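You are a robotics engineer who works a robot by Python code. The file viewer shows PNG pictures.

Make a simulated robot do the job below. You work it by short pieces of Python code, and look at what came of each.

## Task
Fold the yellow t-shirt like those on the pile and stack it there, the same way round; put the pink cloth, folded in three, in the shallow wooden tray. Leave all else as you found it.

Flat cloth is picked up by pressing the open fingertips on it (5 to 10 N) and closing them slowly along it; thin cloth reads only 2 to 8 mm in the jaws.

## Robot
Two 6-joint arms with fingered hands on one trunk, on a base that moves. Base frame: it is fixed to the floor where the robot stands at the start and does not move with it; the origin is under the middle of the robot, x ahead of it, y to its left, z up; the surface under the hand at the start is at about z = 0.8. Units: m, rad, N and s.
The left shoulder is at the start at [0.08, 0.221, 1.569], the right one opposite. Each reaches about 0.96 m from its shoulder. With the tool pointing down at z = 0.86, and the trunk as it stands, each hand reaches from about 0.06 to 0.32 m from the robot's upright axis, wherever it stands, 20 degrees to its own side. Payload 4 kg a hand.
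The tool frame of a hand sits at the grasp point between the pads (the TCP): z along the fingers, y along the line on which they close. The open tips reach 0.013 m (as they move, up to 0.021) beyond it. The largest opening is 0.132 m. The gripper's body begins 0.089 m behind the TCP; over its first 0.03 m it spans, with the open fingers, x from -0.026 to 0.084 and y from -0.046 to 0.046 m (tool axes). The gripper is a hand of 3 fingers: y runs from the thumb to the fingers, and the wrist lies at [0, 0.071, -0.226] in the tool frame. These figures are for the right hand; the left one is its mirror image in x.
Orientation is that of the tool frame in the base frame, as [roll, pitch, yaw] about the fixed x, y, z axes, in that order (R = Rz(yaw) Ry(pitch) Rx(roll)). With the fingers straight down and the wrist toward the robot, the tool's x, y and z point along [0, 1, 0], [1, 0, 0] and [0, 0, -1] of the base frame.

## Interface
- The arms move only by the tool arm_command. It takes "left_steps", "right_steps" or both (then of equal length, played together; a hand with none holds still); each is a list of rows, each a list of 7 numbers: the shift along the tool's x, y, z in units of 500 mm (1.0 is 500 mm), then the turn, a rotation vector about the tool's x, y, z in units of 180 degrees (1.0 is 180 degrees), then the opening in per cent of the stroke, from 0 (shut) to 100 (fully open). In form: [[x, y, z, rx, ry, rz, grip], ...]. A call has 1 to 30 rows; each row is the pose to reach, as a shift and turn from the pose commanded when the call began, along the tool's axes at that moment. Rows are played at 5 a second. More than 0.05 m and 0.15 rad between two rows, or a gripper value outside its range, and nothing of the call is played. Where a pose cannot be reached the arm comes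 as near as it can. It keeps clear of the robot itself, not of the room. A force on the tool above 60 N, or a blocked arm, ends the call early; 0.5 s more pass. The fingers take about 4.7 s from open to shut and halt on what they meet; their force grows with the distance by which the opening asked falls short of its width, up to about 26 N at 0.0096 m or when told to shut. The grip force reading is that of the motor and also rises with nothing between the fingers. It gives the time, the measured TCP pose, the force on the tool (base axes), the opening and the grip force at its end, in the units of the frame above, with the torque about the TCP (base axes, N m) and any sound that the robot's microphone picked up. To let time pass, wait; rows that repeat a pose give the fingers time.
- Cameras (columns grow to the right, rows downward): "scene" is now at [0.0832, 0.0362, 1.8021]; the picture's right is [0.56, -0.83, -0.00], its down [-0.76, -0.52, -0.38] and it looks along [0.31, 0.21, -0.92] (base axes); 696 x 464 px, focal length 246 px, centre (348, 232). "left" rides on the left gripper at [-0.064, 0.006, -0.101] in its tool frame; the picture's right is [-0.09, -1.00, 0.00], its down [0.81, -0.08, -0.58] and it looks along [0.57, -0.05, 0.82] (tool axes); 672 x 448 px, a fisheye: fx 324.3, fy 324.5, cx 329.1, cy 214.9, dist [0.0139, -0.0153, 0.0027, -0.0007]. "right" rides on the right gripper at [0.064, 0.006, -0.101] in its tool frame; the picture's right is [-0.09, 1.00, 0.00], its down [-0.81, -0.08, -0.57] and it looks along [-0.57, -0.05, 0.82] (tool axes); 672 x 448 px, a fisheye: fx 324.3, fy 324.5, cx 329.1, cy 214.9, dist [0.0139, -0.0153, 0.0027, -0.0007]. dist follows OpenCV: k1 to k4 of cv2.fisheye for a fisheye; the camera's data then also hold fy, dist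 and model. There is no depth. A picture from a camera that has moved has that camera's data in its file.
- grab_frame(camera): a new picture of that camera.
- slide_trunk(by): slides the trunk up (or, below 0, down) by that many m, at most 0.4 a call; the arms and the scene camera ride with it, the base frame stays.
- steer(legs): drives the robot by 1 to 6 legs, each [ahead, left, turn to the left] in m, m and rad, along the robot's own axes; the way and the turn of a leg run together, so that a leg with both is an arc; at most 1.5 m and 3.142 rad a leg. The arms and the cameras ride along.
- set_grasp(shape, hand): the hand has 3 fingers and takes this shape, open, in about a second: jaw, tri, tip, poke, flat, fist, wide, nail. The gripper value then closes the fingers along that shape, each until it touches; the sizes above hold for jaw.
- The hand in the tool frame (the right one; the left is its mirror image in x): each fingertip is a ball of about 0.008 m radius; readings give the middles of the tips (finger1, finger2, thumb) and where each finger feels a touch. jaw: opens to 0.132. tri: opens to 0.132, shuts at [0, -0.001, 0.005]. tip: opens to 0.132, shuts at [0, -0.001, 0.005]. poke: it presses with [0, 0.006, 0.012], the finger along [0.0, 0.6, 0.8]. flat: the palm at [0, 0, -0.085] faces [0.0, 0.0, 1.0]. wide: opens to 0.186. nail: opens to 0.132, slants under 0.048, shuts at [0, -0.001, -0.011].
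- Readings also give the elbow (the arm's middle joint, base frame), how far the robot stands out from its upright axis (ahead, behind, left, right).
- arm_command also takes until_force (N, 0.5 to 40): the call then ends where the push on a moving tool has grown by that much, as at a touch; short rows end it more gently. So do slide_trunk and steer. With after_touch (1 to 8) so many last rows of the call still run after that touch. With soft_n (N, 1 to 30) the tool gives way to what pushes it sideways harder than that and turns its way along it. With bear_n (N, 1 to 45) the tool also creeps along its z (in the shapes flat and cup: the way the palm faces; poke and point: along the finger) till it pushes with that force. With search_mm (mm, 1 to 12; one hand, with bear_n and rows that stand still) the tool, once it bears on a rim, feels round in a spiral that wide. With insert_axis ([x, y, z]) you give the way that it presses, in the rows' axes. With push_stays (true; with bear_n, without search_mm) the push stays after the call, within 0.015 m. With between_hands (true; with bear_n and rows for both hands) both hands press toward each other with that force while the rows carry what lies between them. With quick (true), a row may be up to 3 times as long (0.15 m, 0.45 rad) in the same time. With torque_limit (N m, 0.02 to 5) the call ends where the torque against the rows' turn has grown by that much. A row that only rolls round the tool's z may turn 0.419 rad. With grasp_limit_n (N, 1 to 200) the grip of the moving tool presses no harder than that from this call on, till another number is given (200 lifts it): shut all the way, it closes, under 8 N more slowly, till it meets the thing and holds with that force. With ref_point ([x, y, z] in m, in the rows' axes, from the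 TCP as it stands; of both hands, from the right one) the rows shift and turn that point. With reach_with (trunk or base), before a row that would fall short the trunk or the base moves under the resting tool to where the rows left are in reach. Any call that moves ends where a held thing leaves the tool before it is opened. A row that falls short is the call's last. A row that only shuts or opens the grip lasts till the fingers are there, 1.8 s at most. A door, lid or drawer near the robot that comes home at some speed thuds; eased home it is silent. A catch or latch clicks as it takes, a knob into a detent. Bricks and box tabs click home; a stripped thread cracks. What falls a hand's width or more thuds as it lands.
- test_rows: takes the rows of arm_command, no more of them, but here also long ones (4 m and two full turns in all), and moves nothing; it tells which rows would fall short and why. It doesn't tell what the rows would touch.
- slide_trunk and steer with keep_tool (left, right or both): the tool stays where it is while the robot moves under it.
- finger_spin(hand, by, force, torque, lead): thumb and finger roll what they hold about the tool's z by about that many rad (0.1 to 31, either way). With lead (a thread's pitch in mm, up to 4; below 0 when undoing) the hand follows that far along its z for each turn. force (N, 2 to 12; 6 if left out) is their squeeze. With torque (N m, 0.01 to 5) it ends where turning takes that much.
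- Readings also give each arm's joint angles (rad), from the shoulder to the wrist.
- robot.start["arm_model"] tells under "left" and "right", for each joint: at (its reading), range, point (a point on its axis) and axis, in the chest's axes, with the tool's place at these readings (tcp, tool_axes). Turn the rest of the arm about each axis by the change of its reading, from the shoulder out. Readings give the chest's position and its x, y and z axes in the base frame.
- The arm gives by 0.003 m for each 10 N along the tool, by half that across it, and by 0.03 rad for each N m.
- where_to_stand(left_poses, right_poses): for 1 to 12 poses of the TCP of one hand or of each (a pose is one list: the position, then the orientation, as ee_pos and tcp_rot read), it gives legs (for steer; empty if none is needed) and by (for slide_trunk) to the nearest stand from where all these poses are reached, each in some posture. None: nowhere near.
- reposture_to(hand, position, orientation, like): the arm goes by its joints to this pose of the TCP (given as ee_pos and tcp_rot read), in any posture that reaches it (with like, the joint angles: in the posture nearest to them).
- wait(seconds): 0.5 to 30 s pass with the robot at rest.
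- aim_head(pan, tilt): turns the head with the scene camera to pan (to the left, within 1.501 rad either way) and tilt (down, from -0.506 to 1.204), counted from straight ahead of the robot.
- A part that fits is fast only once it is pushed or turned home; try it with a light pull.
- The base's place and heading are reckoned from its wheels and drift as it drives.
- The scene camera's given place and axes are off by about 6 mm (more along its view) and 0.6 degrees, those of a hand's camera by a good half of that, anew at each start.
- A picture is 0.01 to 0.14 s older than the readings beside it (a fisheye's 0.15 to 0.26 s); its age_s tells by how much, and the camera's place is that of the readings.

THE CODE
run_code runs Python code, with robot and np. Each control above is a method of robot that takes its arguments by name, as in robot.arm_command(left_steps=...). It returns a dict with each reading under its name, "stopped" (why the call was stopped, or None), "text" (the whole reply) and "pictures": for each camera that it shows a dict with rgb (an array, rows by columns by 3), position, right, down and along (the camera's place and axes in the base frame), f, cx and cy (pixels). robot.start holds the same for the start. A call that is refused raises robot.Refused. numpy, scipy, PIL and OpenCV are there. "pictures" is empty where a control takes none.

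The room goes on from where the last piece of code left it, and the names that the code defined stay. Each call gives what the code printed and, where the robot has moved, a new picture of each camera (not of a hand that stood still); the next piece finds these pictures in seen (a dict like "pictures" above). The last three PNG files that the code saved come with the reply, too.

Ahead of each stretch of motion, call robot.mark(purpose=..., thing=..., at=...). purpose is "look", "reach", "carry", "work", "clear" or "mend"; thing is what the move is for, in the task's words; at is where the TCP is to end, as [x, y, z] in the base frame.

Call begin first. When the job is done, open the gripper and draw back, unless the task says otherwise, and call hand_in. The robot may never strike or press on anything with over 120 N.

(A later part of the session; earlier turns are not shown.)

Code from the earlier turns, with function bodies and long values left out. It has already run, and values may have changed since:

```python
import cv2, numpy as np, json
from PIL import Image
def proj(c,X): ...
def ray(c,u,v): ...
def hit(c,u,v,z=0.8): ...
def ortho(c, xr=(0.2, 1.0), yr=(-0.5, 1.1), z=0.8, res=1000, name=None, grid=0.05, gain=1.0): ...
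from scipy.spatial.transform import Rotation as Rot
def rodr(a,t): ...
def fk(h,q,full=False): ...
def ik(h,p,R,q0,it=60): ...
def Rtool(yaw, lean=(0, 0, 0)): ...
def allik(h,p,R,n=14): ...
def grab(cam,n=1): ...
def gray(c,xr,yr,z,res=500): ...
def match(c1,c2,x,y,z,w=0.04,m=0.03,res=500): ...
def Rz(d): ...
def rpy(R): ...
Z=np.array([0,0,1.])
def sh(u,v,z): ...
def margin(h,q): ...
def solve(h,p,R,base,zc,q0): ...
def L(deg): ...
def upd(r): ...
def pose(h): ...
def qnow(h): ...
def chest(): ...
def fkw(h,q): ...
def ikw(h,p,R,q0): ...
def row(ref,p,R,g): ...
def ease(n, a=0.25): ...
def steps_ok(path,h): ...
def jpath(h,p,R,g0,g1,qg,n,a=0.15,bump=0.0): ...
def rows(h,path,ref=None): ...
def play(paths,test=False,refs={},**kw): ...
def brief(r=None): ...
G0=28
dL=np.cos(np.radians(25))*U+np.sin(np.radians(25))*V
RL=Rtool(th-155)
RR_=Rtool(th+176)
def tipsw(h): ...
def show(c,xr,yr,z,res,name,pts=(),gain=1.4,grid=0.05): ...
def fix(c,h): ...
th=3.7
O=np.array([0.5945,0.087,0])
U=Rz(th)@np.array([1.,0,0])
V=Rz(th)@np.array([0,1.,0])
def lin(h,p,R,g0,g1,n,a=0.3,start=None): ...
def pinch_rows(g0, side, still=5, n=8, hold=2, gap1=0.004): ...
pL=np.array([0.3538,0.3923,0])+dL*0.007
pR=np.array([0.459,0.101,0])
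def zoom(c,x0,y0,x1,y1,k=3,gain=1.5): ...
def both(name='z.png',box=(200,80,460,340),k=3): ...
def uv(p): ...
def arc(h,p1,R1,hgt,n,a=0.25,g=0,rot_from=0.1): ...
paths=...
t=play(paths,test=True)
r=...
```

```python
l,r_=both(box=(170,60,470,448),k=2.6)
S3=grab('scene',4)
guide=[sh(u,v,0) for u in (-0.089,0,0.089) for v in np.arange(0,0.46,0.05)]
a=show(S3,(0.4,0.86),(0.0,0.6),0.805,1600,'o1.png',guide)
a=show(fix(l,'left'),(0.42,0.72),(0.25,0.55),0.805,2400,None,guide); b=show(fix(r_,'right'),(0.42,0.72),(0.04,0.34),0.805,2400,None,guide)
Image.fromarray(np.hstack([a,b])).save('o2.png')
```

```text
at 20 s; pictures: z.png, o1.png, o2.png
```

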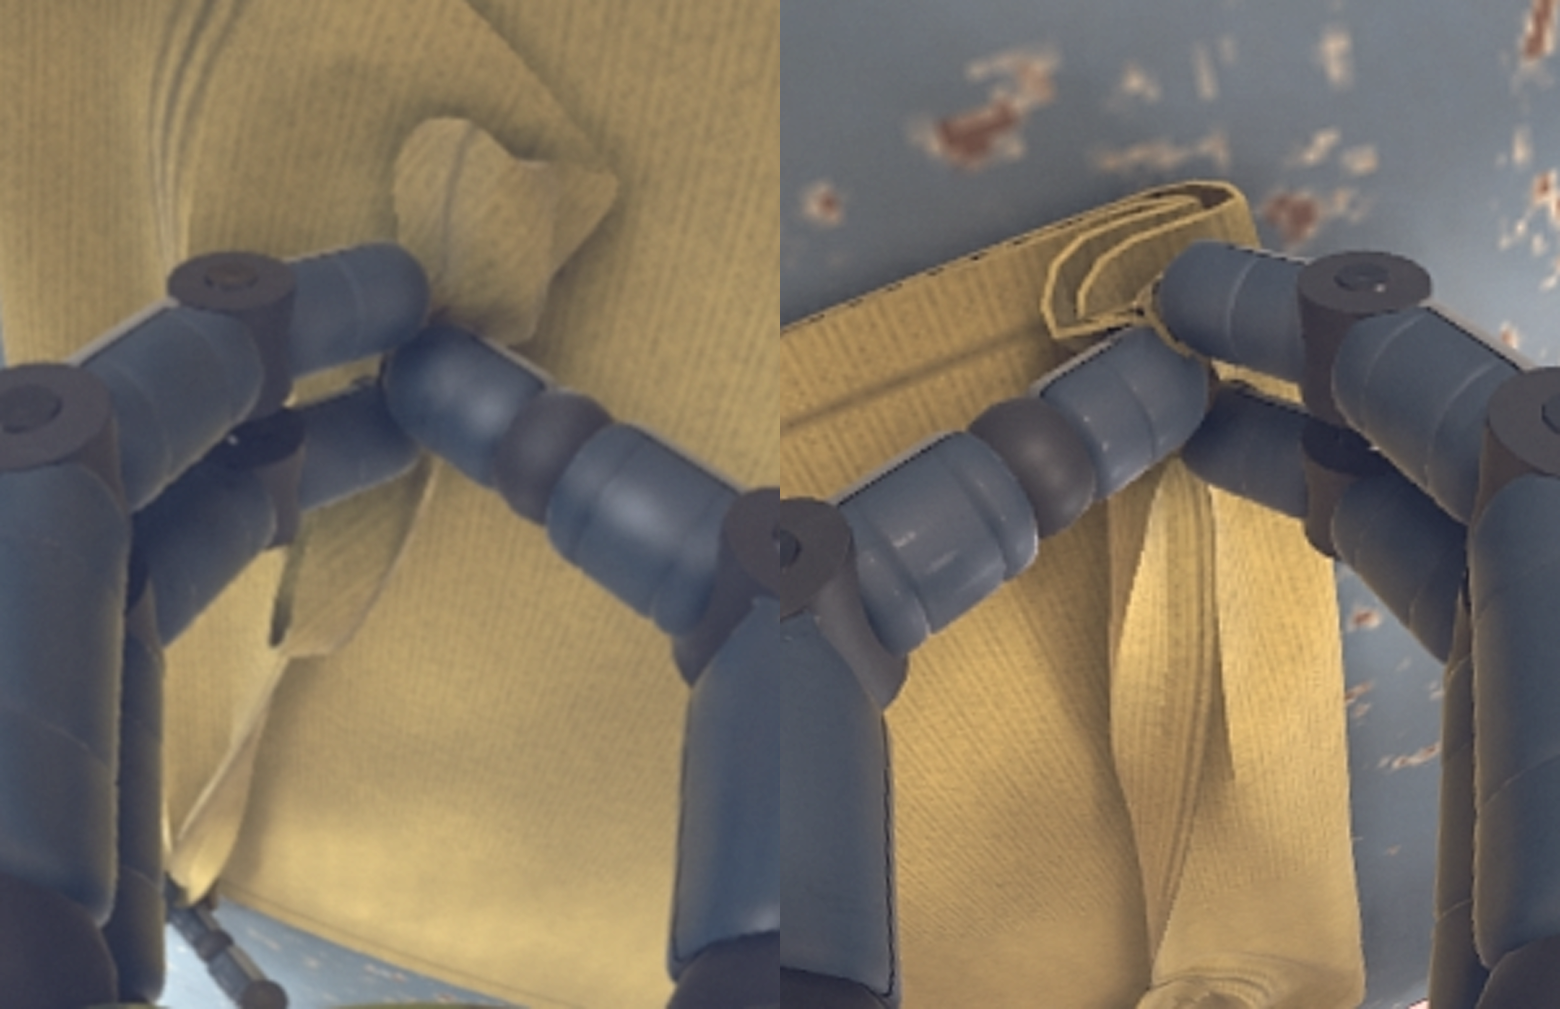

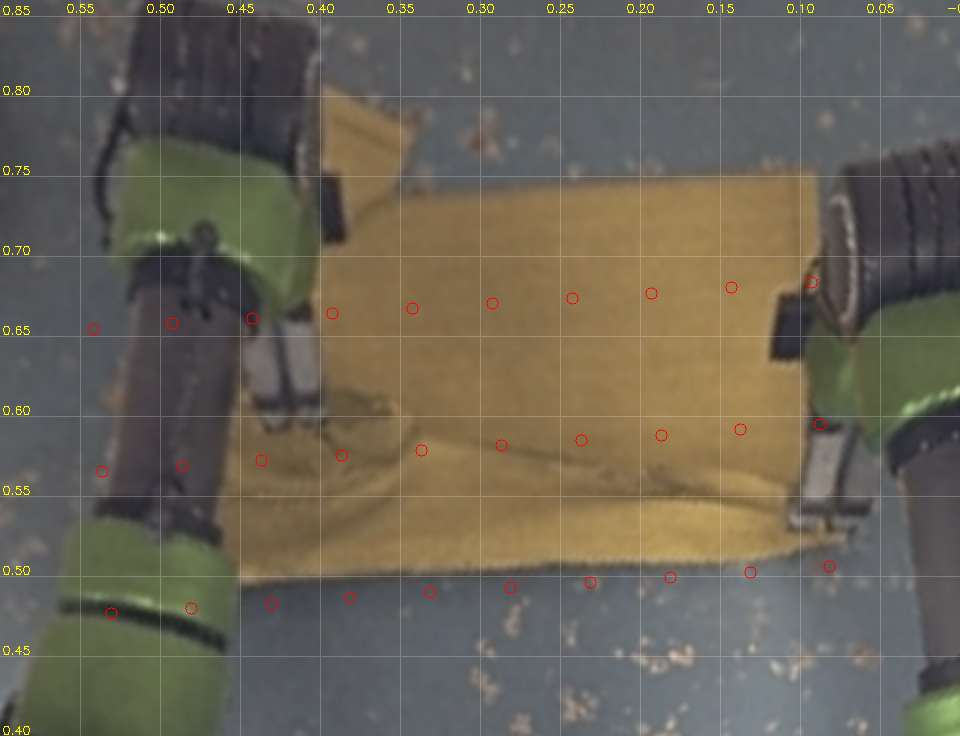

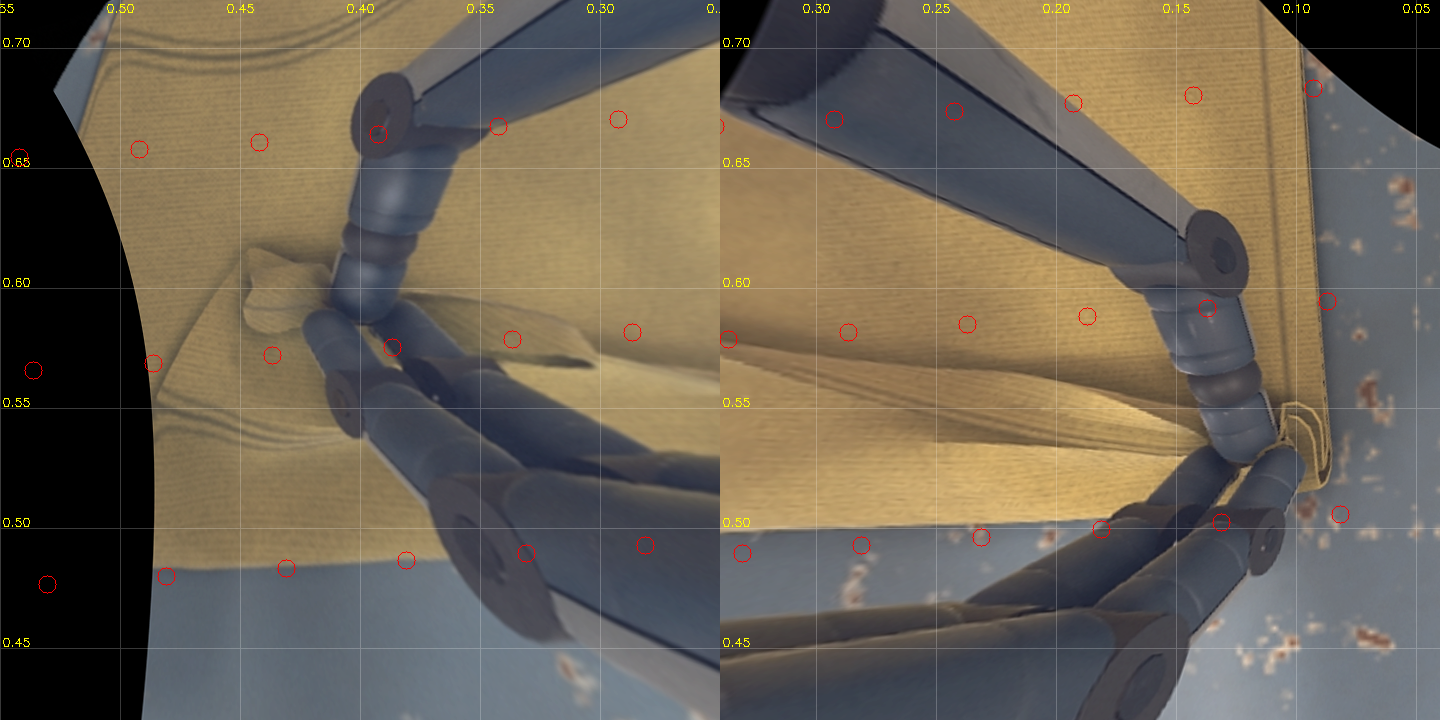

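```python
import time
from scipy.interpolate import CubicSpline, PchipInterpolator
def spline(h,wps,n,a=0.2,ts=None,g0=0,start=None):
    # wps: list of (p,R,g); smooth path from the present pose through them
    p0,R0_=start or pose(h); Ps=np.array([p0]+[w[0] for w in wps]); Rs=[R0_]+[w[1] for w in wps]; gs=[g0]+[w[2] for w in wps]
    ts=np.linspace(0,1,len(Ps)) if ts is None else np.array([0]+list(ts))
    f=CubicSpline(ts,Ps,bc_type='natural') if len(Ps)>2 else (lambda s:Ps[0]+(Ps[1]-Ps[0])*s)
    out=[]
    for s in (ease(n,a) if a else np.arange(1,n+1)/n):
        k=min(np.searchsorted(ts,s,side='right')-1,len(Ps)-2); t=(s-ts[k])/(ts[k+1]-ts[k])
        R=Rot.from_rotvec(Rot.from_matrix(Rs[k+1]@Rs[k].T).as_rotvec()*t).as_matrix()@Rs[k]
        out.append((np.array(f(s)),R,float(np.clip(np.interp(s,ts,gs),0,100))))
    return out
zt=0.806
bk={'left':spline('left',[(sh(-0.02,0.329,zt+0.09),Rtool(th-175,L(12)),0),(sh(-0.09,0.329,zt+0.12),Rtool(th-168,L(5)),0),(sh(-0.165,0.329,zt+0.095),Rtool(th-162),0)],10),
    'right':spline('right',[(sh(-0.075,0.0215,zt+0.04),Rtool(th+175,L(12)),0),(sh(-0.105,0.0215,zt+0.045),Rtool(th+175,L(5)),0),(sh(-0.138,0.0215,zt+0.03),Rtool(th+176),0)],10)}
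fw={'left':spline('left',[(sh(-0.093,0.329,zt+0.115),Rtool(th-170,L(12)),0),(sh(-0.04,0.329,zt+0.097),Rtool(th-175,L(20)),0),(sh(0.0,0.329,zt+0.052),Rtool(th-180,L(27)),0)],10,start=bk['left'][-1][:2]),
    'right':spline('right',[(sh(-0.108,0.0215,zt+0.042),Rtool(th+175,L(12)),0),(sh(-0.086,0.0215,zt+0.04),Rtool(th+174,L(20)),0),(sh(-0.068,0.0215,zt+0.031),Rtool(th+174,L(27)),0)],10,start=bk['right'][-1][:2])}
paths={h:bk[h]+fw[h] for h in bk}
print([steps_ok(paths[h],h) for h in paths]); t=play(paths,test=True); print(t)
def look(xr=(0.4,0.86),yr=(0.0,0.6),guide=None,zbox=(170,60,470,448)):
    global l,r_,Sx
    l,r_=both(box=zbox,k=2.6); Sx=grab('scene',4)
    guide=guide if guide is not None else [sh(u,v,0) for u in (-0.089,0,0.089) for v in np.arange(0,0.46,0.05)]
    show(Sx,xr,yr,0.805,1600,'o1.png',guide)
    ims=[]
    for h,c in (('left',l),('right',r_)):
        p=pose(h)[0]; y0=p[1]-0.17 if h=='left' else p[1]-0.07
        ims.append(show(fix(c,h),(p[0]-0.16,p[0]+0.16),(y0,y0+0.26),0.805,2500,None,guide)[:799,:649])
    Image.fromarray(np.hstack(ims)).save('o2.png')
if t.startswith('every'):
    robot.mark(purpose='mend',thing='yellow t-shirt',at=list(paths['left'][-1][0]))
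    r=play(paths); brief(); look()
```

```text
[(np.float64(0.02966763599177697), 0.0943399567108718), (np.float64(0.013604853249043303), 0.07881105806821843)]
every row is in reach
left fingertips at the last pose, as now bent (base frame): [[0.564, 0.427, 0.859], [0.568, 0.403, 0.858], [0.577, 0.416, 0.856]]
right fingertips at the last pose, as now bent (base frame): [[0.517, 0.092, 0.838], [0.518, 0.116, 0.837], [0.529, 0.104, 0.836]]
t 24.9 stopped None chest [0.0996, 0.2691, 1.4487] base [0.0982, 0.2691, 0.059]
left [0.5728, 0.4154, 0.8585] [2.665, 0.003, -1.51] F [1.2, -0.5, 0.5] gap 0.0066 gf 26.4 q [-0.23   0.197  1.497 -0.054 -1.477 -2.911] 
    tips [[-0.0123, 0.0068, 0.0041], [0.0114, 0.0041, 0.0034], [0.0001, -0.004, -0.0003]]
right [0.5245, 0.104, 0.8371] [2.668, -0.045, -1.604] F [0.6, -0.9, 1.6] gap 0.0074 gf 25.9 q [-0.099 -0.012  1.686 -0.087 -1.459 -2.955] 
    tips [[0.0116, 0.0069, 0.0033], [-0.0118, 0.0072, 0.0033], [0.0001, -0.0038, -0.0006]]
at 25 s; pictures: scene, right, left, z.png, o1.png, o2.png
```

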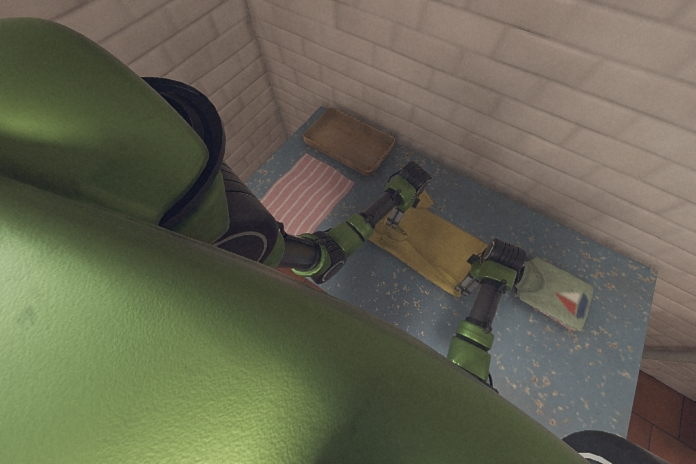

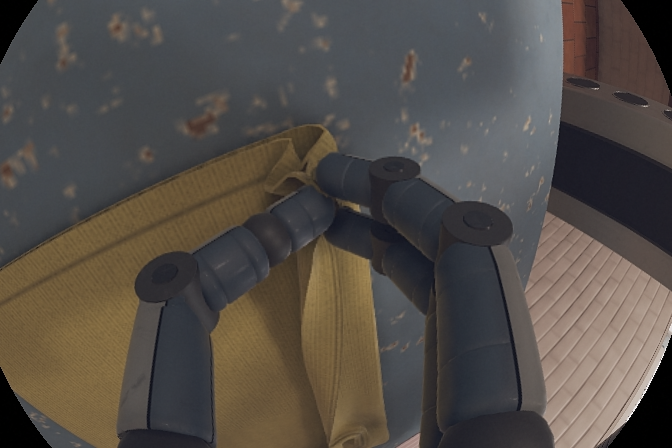

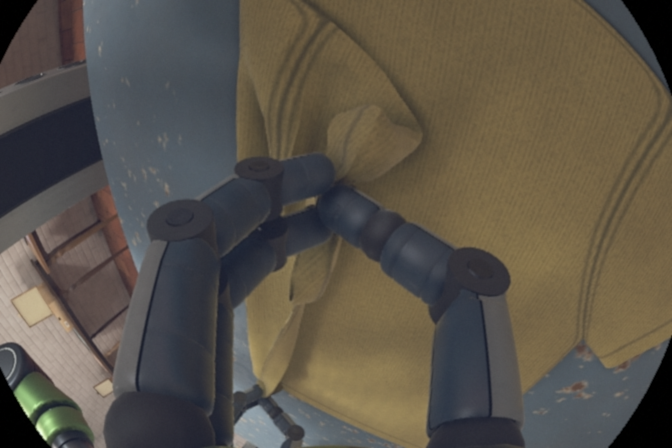

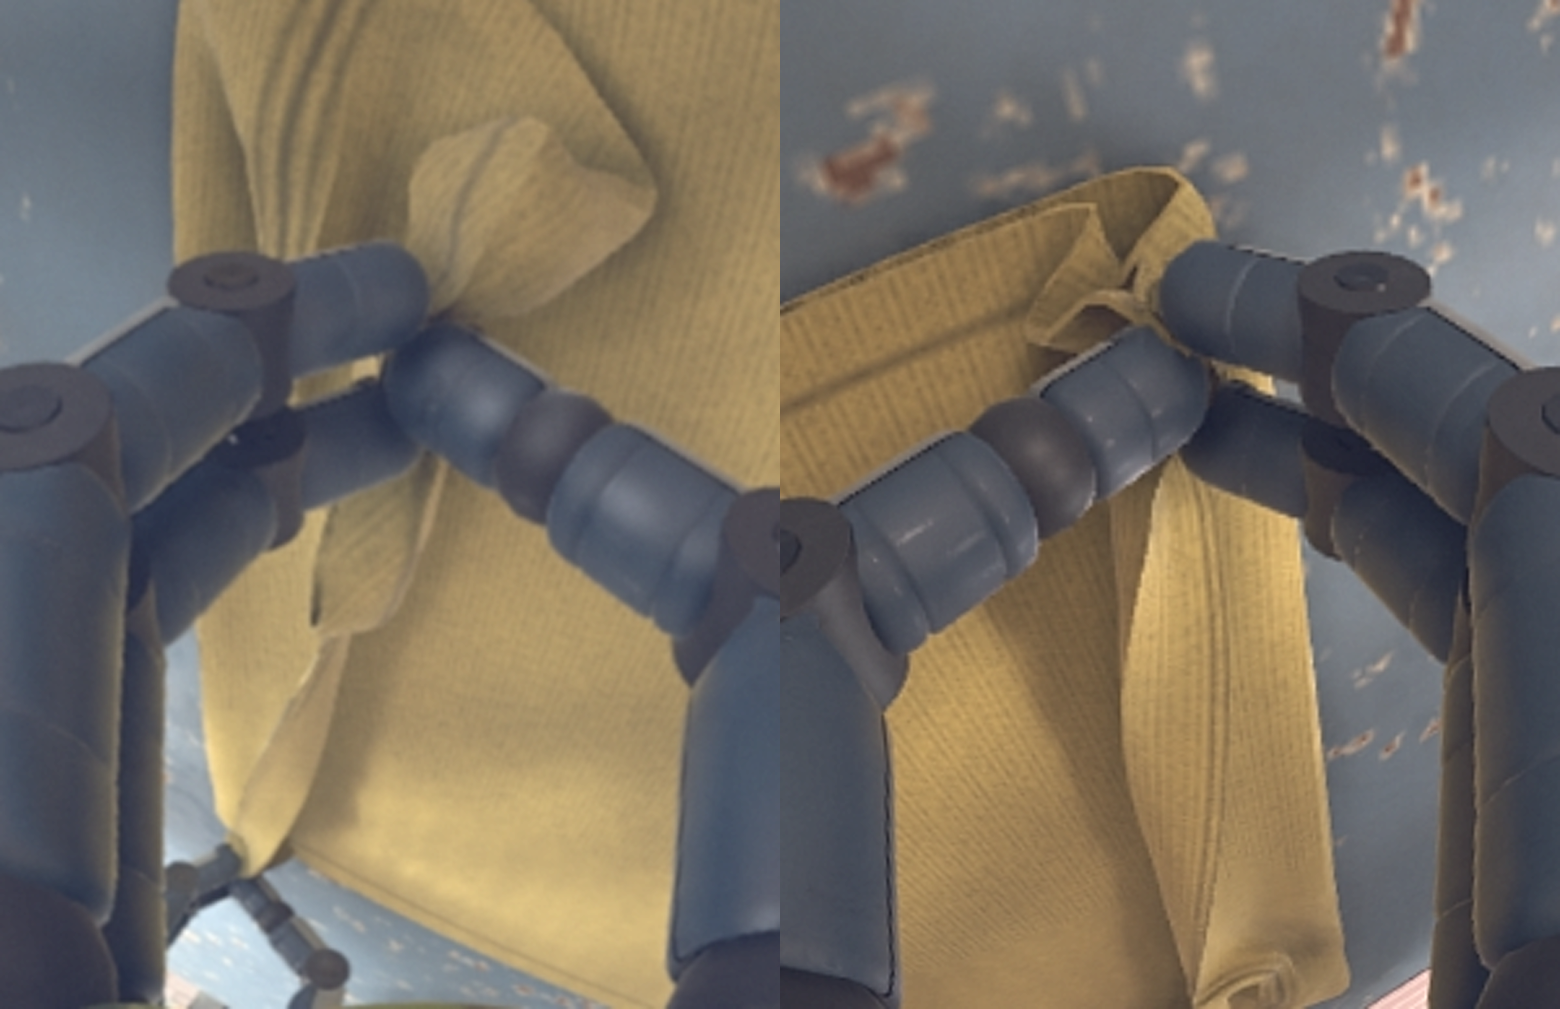

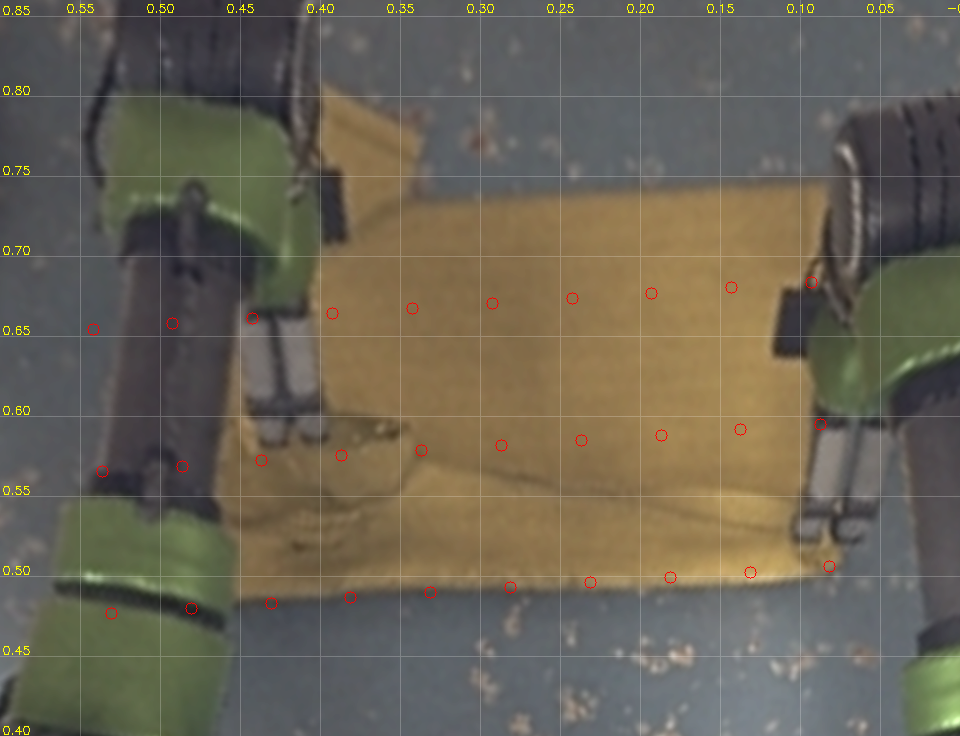

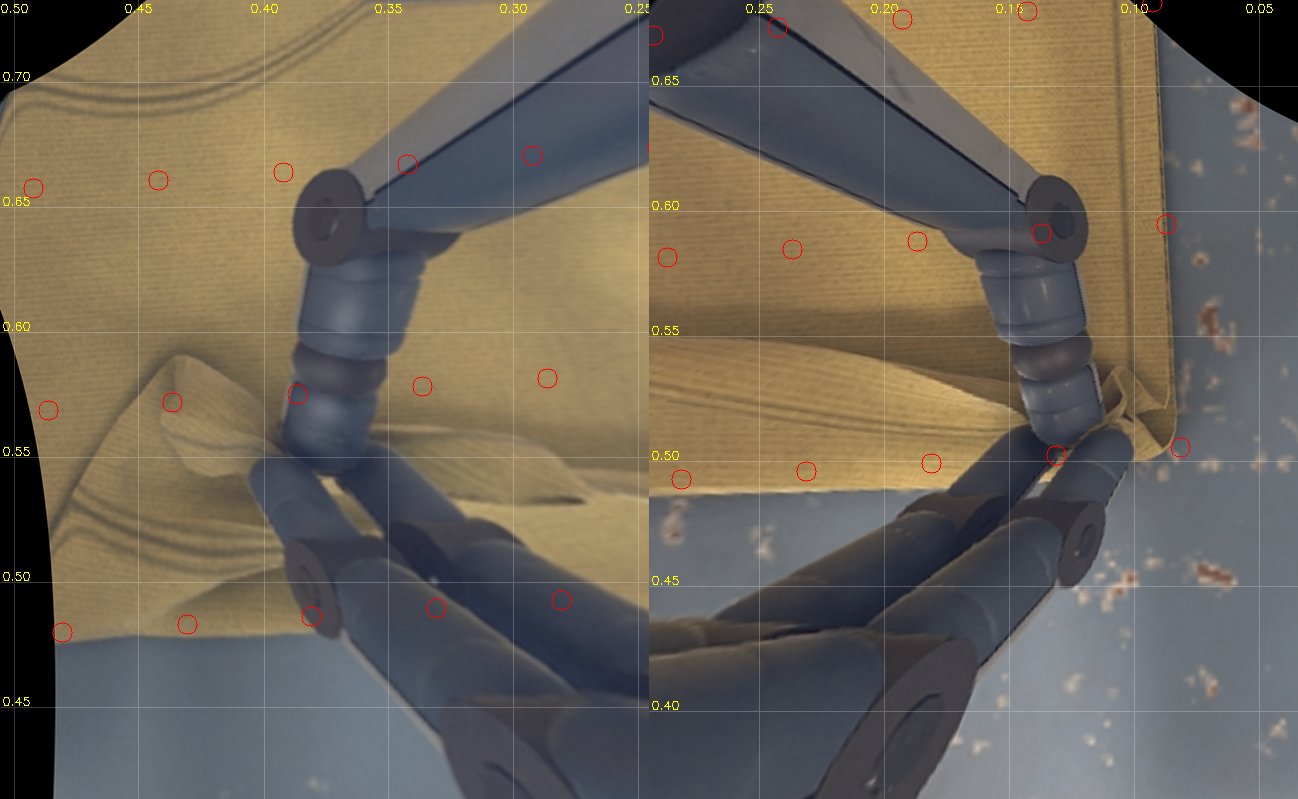

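```python
paths={'left':spline('left',[(sh(0.020,0.329,0.838),Rtool(th-180,L(24)),0),(sh(0.034,0.329,0.828),Rtool(th-180,L(16)),8),(sh(0.062,0.329,0.823),Rtool(th-180,L(6)),17),(sh(0.092,0.329,0.826),Rtool(th-180),25),(sh(0.125,0.329,0.865),Rtool(th-180),G0)],14,a=0.12),
       'right':spline('right',[(sh(-0.058,0.0215,0.829),Rtool(th+174,L(24)),0),(sh(-0.048,0.0215,0.825),Rtool(th+174,L(16)),8),(sh(-0.022,0.0215,0.8225),Rtool(th+174,L(6)),17),(sh(0.008,0.0215,0.825),Rtool(th+174),25),(sh(0.045,0.0215,0.865),Rtool(th+174),G0)],14,a=0.12)}
print([steps_ok(paths[h],h) for h in paths]); t=play(paths,test=True); print(t)
if t.startswith('every'):
    robot.mark(purpose='work',thing='yellow t-shirt',at=list(paths['left'][-1][0]))
    r=play(paths); brief(); print(r['text'][:300])
    l=grab('left',2); r_=grab('right',2); Sx=grab('scene',4)
    show(Sx,(0.4,0.86),(0,0.6),0.805,1600,'o1.png');
```

```text
[(np.float64(0.01979690124433235), 0.07083316769457504), (np.float64(0.021189898680263337), 0.070833167694575)]
every row is in reach
left fingertips at the last pose, as now bent (base frame): [[0.69, 0.435, 0.862], [0.695, 0.411, 0.862], [0.703, 0.424, 0.865]]
right fingertips at the last pose, as now bent (base frame): [[0.631, 0.099, 0.862], [0.632, 0.123, 0.862], [0.642, 0.111, 0.866]]
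t 28.2 stopped None chest [0.0997, 0.2691, 1.4487] base [0.0982, 0.269, 0.059]
left [0.6974, 0.4231, 0.8646] [3.136, 0.003, -1.51] F [0.0, 0.4, 0.6] gap 0.0359 gf 0.0 q [-0.223  0.236  1.442 -0.173 -1.002 -2.876] 
    tips [[-0.0118, 0.026, 0.0067], [0.0116, 0.0255, 0.0047], [-0.0002, -0.0275, 0.0041]]
right [0.6381, 0.111, 0.865] [3.14, 0.002, -1.609] F [-0.3, 0.0, 0.4] gap 0.0359 gf 0.0 q [-0.098 -0.002  1.737 -0.143 -1.049 -2.918] 
    tips [[0.0115, 0.0258, 0.0048], [-0.0125, 0.0252, 0.005], [0.0006, -0.0267, 0.0039]]
time_s: 28.2
left_ee_pos: [0.6974, 0.4231, 0.8646]
left_tcp_rot: [3.136, 0.003, -1.51]
left_contact_force: [0.0, 0.4, 0.6]
left_moment: [-0.08, 0.01, -0.01]
left_finger_gap: 0.0359
left_grip_force: 0.0
left_shape: jaw
left_fingertips: [[-0.0118, 0.026, 0.0067], [0.0116, 0.0255, 0.0047], [-0.0002, -0
at 28 s; pictures: scene, right, left, o1.png
```

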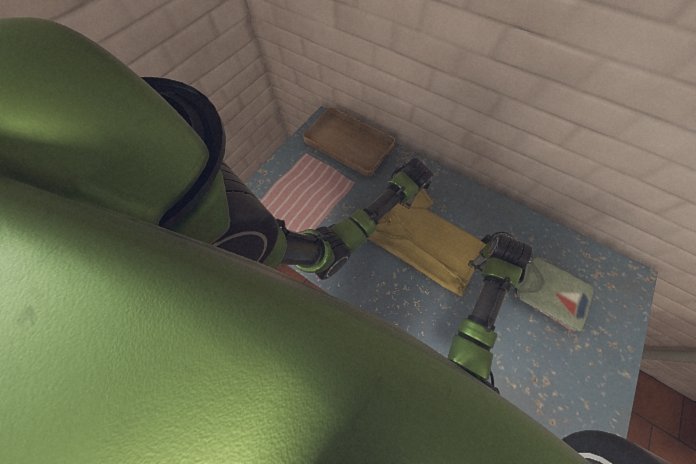

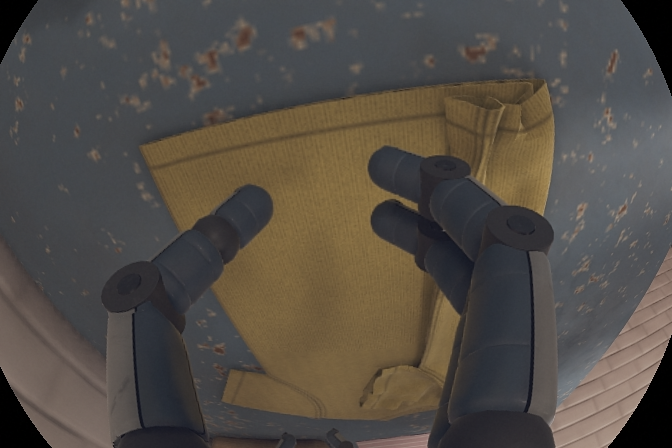

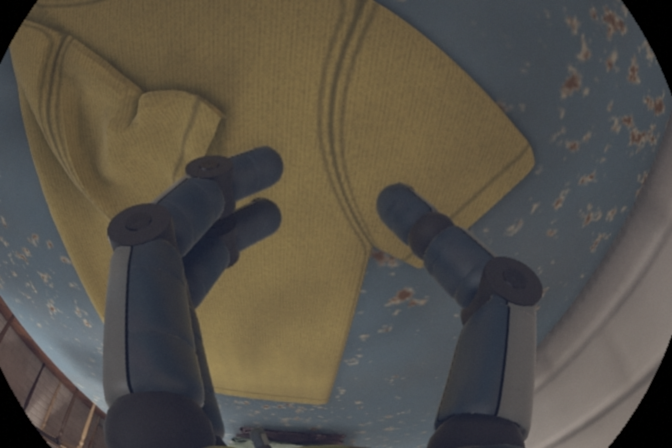

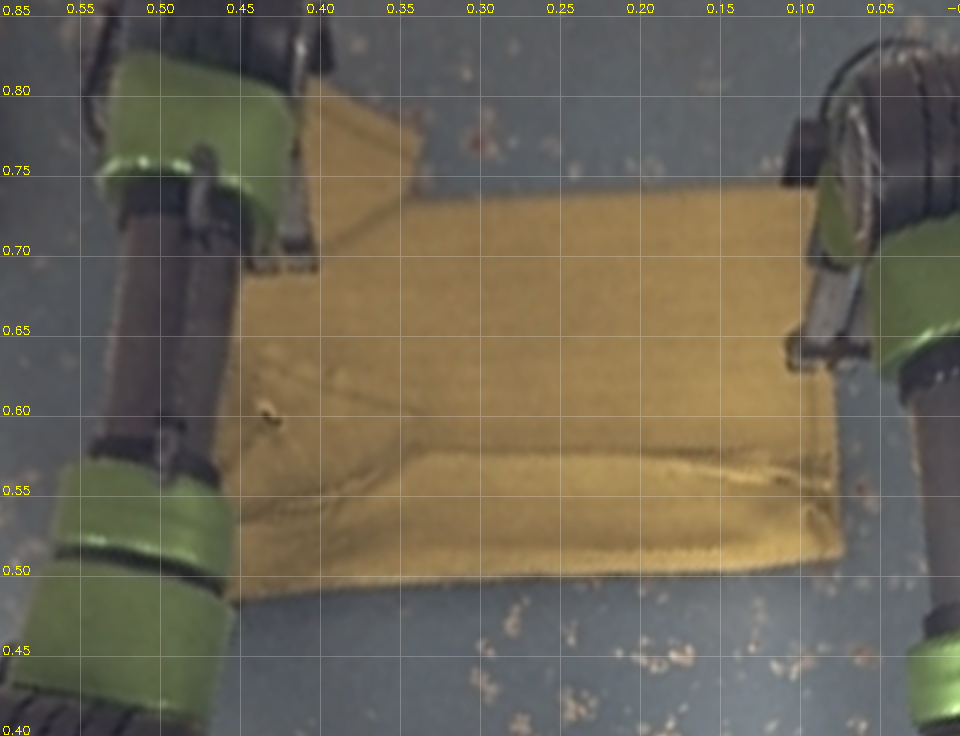

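```python
a=show(fix(l,'left'),(0.44,0.86),(0.22,0.54),0.803,2400,None,tipsw('left'),grid=0.02); b=show(fix(r_,'right'),(0.44,0.86),(0.04,0.36),0.803,2400,None,tipsw('right'),grid=0.02)
Image.fromarray(np.hstack([a,b])).save('o2.png')
Image.fromarray(np.hstack([zoom(l,0,0,300,300,2.6),zoom(r_,340,50,640,350,2.6)])).save('z.png')
```

```text
at 28 s; pictures: o2.png, z.png
```

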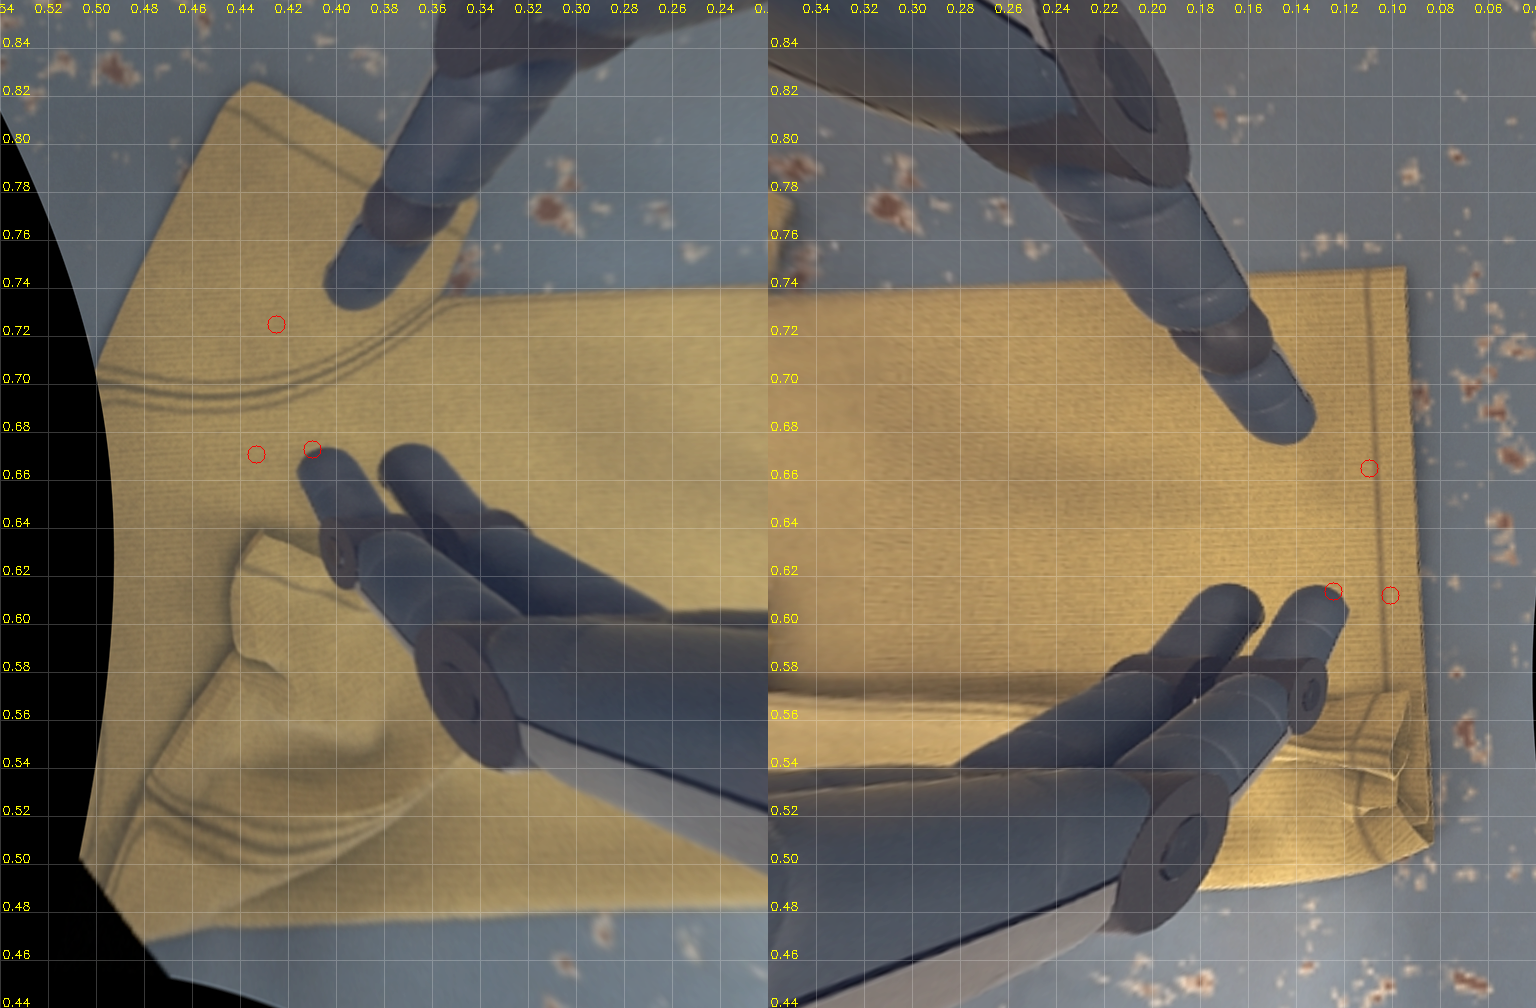

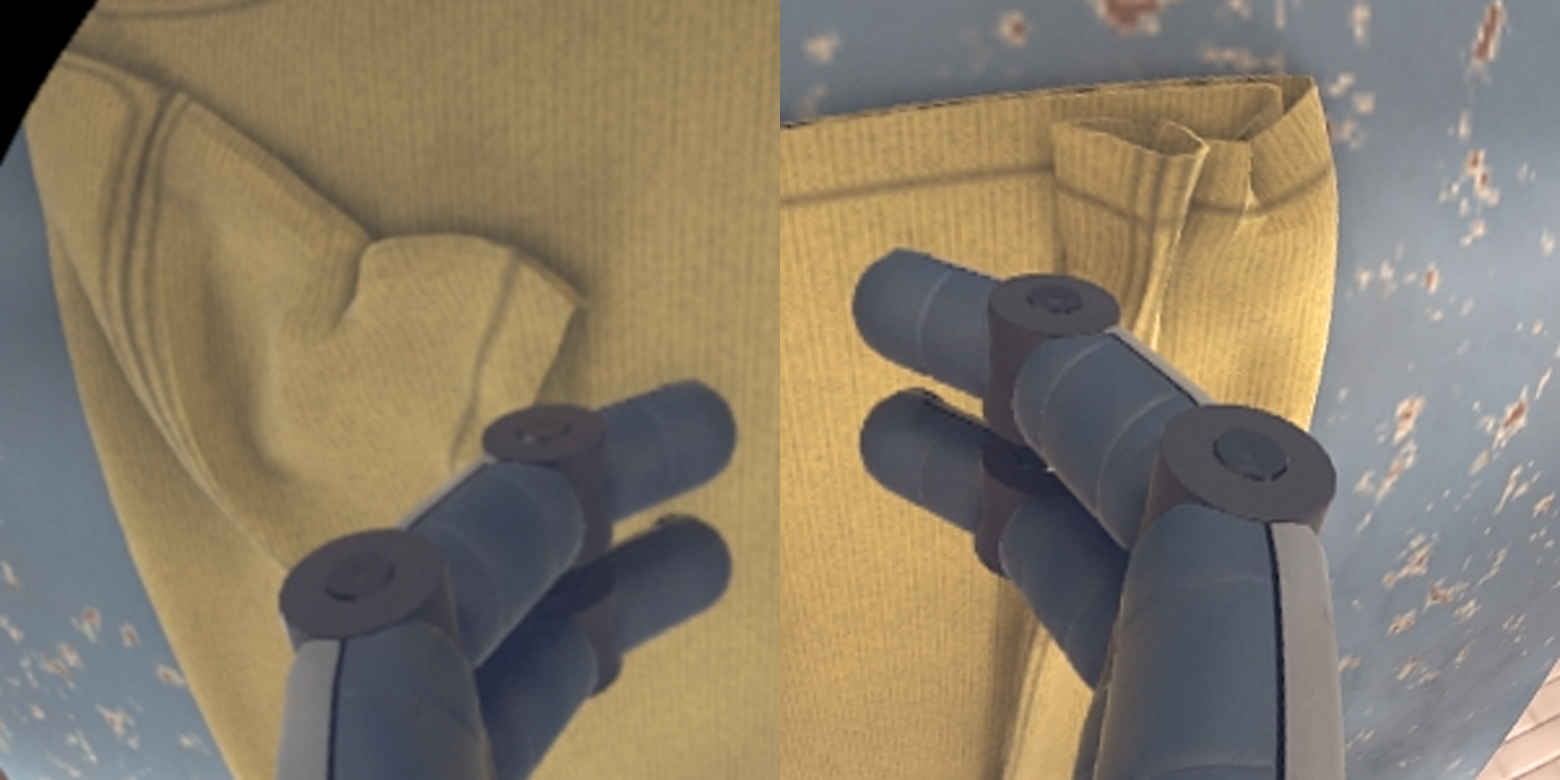

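```python
th=3.0; O=np.array([0.5835,0.086,0]); U=Rz(th)@np.array([1.,0,0]); V=Rz(th)@np.array([0,1.,0])
RL=Rtool(th-186); RR_=Rtool(th+168)
pL=np.array([0.8045,0.402,0])+RL[:,1]*0.028; pR=np.array([0.7445,0.108,0])+RR_[:,1]*0.028
print(pL,pR,ikw('left',pL+Z*0.815,RL,qnow('left')),ikw('right',pR+Z*0.815,RR_,qnow('right')))
def approach(h,p,R,g0,g1,n,zh=0.85,z1=0.821):
    p0=pose(h)[0]; m=p0+(p-p0)*0.88; m[2]=zh; q=p.copy(); q[2]=z1
    return spline(h,[(m,R,g1),(q,R,g1)],n,ts=[0.68,1],g0=g0)
paths={'left':approach('left',pL,RL,G0,G0,8),'right':approach('right',pR,RR_,G0,G0,8)}
print([steps_ok(paths[h],h) for h in paths]); t=play(paths,test=True); print(t)
if t.startswith('every'):
    robot.mark(purpose='reach',thing='yellow t-shirt',at=list(pL+Z*0.814))
    r=play(paths); brief()
    l=grab('left'); r_=grab('right')
    a=show(fix(l,'left'),(0.68,0.86),(0.30,0.48),0.803,3500,None,tipsw('left'),grid=0.02); b=show(fix(r_,'right'),(0.63,0.81),(0.05,0.23),0.803,3500,None,tipsw('right'),grid=0.02)
    Image.fromarray(np.hstack([a[:629],b[:629]])).save('o2.png')
```

```text
[0.777 0.403 0.   ] [0.717 0.112 0.   ] (array([-0.215,  0.526,  0.851, -0.103, -0.684, -2.981]), np.float64(7.000804634616921e-05)) (array([-0.096,  0.232,  1.299, -0.262, -0.874, -2.729]), np.float64(1.7804546802228854e-06))
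[(np.float64(0.018647152790076955), 0.026043709697886455), (np.float64(0.01802370505443283), 0.02732192309860426)]
every row is in reach
left fingertips at the last pose, as now bent (base frame): [[0.752, 0.417, 0.816], [0.751, 0.393, 0.817], [0.804, 0.403, 0.818]]
right fingertips at the last pose, as now bent (base frame): [[0.69, 0.105, 0.816], [0.693, 0.128, 0.816], [0.744, 0.108, 0.817]]
t 30.2 stopped None chest [0.1009, 0.2691, 1.4487] base [0.0982, 0.269, 0.059]
left [0.7774, 0.4037, 0.8219] [-3.14, 0.0, -1.616] F [0.2, -0.9, 0.4] gap 0.0359 gf 0.1 q [-0.22   0.504  0.913 -0.113 -0.721 -2.967] 
    tips [[-0.0118, 0.026, 0.0067], [0.0116, 0.0255, 0.0047], [-0.0002, -0.0275, 0.0041]]
right [0.7173, 0.112, 0.8212] [-3.14, -0.003, -1.726] F [-0.1, -0.3, 1.3] gap 0.0359 gf 0.1 q [-0.094  0.22   1.339 -0.258 -0.895 -2.742] 
    tips [[0.0115, 0.0258, 0.0048], [-0.0125, 0.0252, 0.005], [0.0006, -0.0267, 0.0039]]
at 30 s; pictures: scene, right, left, o2.png
```

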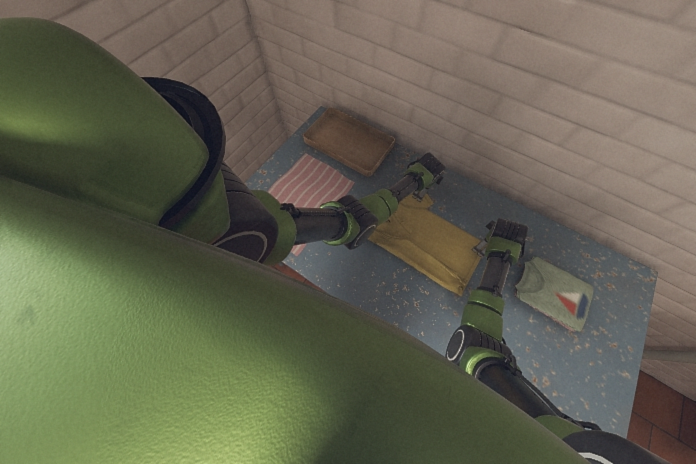

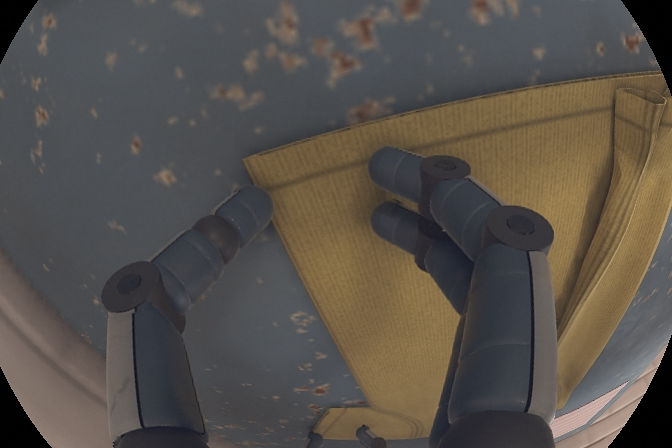

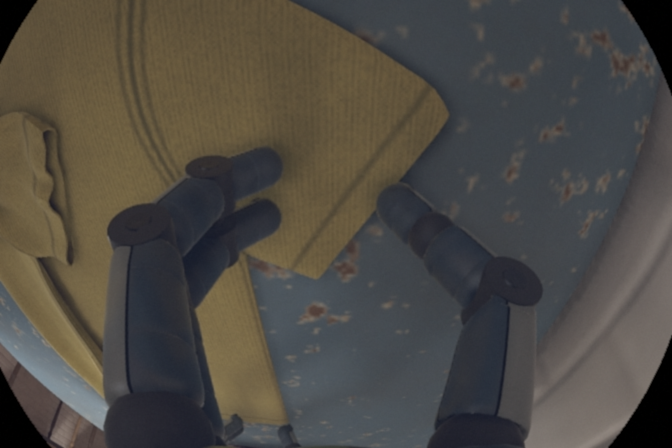

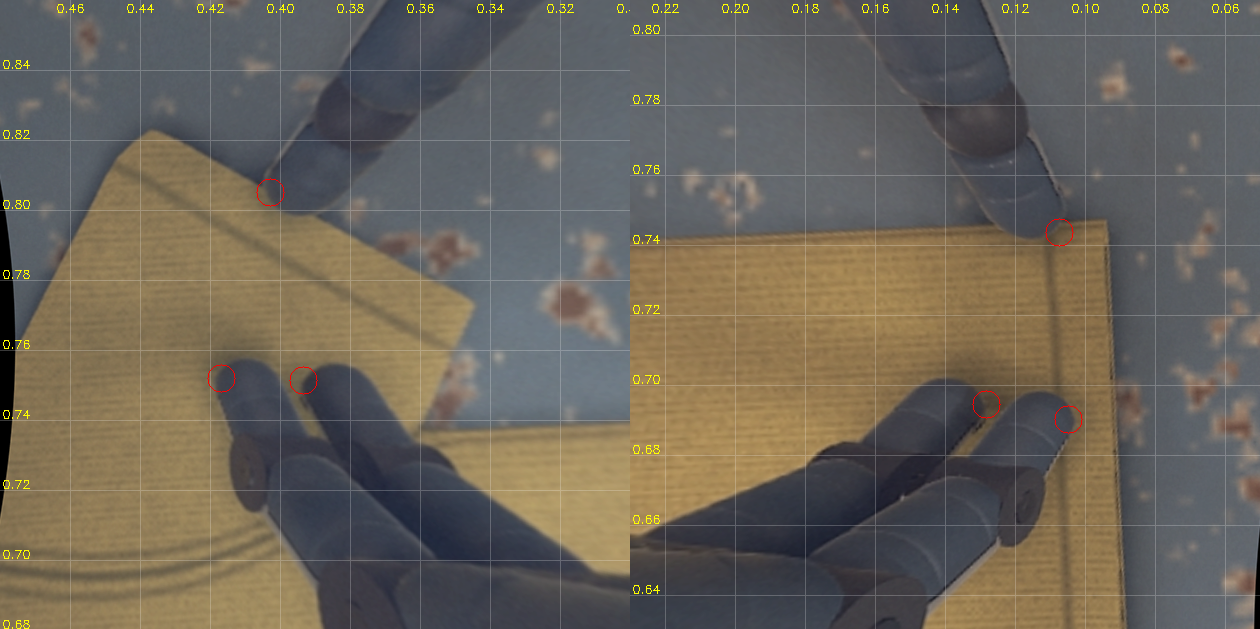

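```python
def addy(rs,d): return [[a[0],a[1]+d/0.5]+a[2:] for a in rs]
r=upd(robot.arm_command(left_steps=addy(pinch_rows(G0,1,still=4),0.002),right_steps=addy(pinch_rows(G0,1,still=4),0.001),bear_n=7)); brief(); both();
print(uv(pose('left')[0]),uv(pose('right')[0]))
```

```text
t 33.6 stopped None chest [0.0991, 0.269, 1.4487] base [0.0982, 0.2691, 0.059]
left [0.76, 0.4044, 0.8141] [-3.135, 0.002, -1.616] F [1.0, 0.6, 8.3] gap 0.0062 gf 25.9 q [-0.223  0.449  0.977 -0.119 -0.724 -2.964] 
    tips [[-0.0121, 0.0059, 0.0024], [0.0124, 0.0029, 0.0023], [0.0001, -0.0031, 0.0005]]
right [0.7011, 0.1151, 0.8126] [-3.136, -0.004, -1.726] F [1.0, -0.3, 6.9] gap 0.007 gf 26.1 q [-0.106  0.18   1.363 -0.272 -0.881 -2.721] 
    tips [[0.0115, 0.0062, 0.0021], [-0.0125, 0.0045, 0.0015], [-0.0001, -0.0042, -0.0001]]
[0.193 0.309 0.814] [0.119 0.023 0.813]
at 34 s; pictures: scene, right, left, z.png
```

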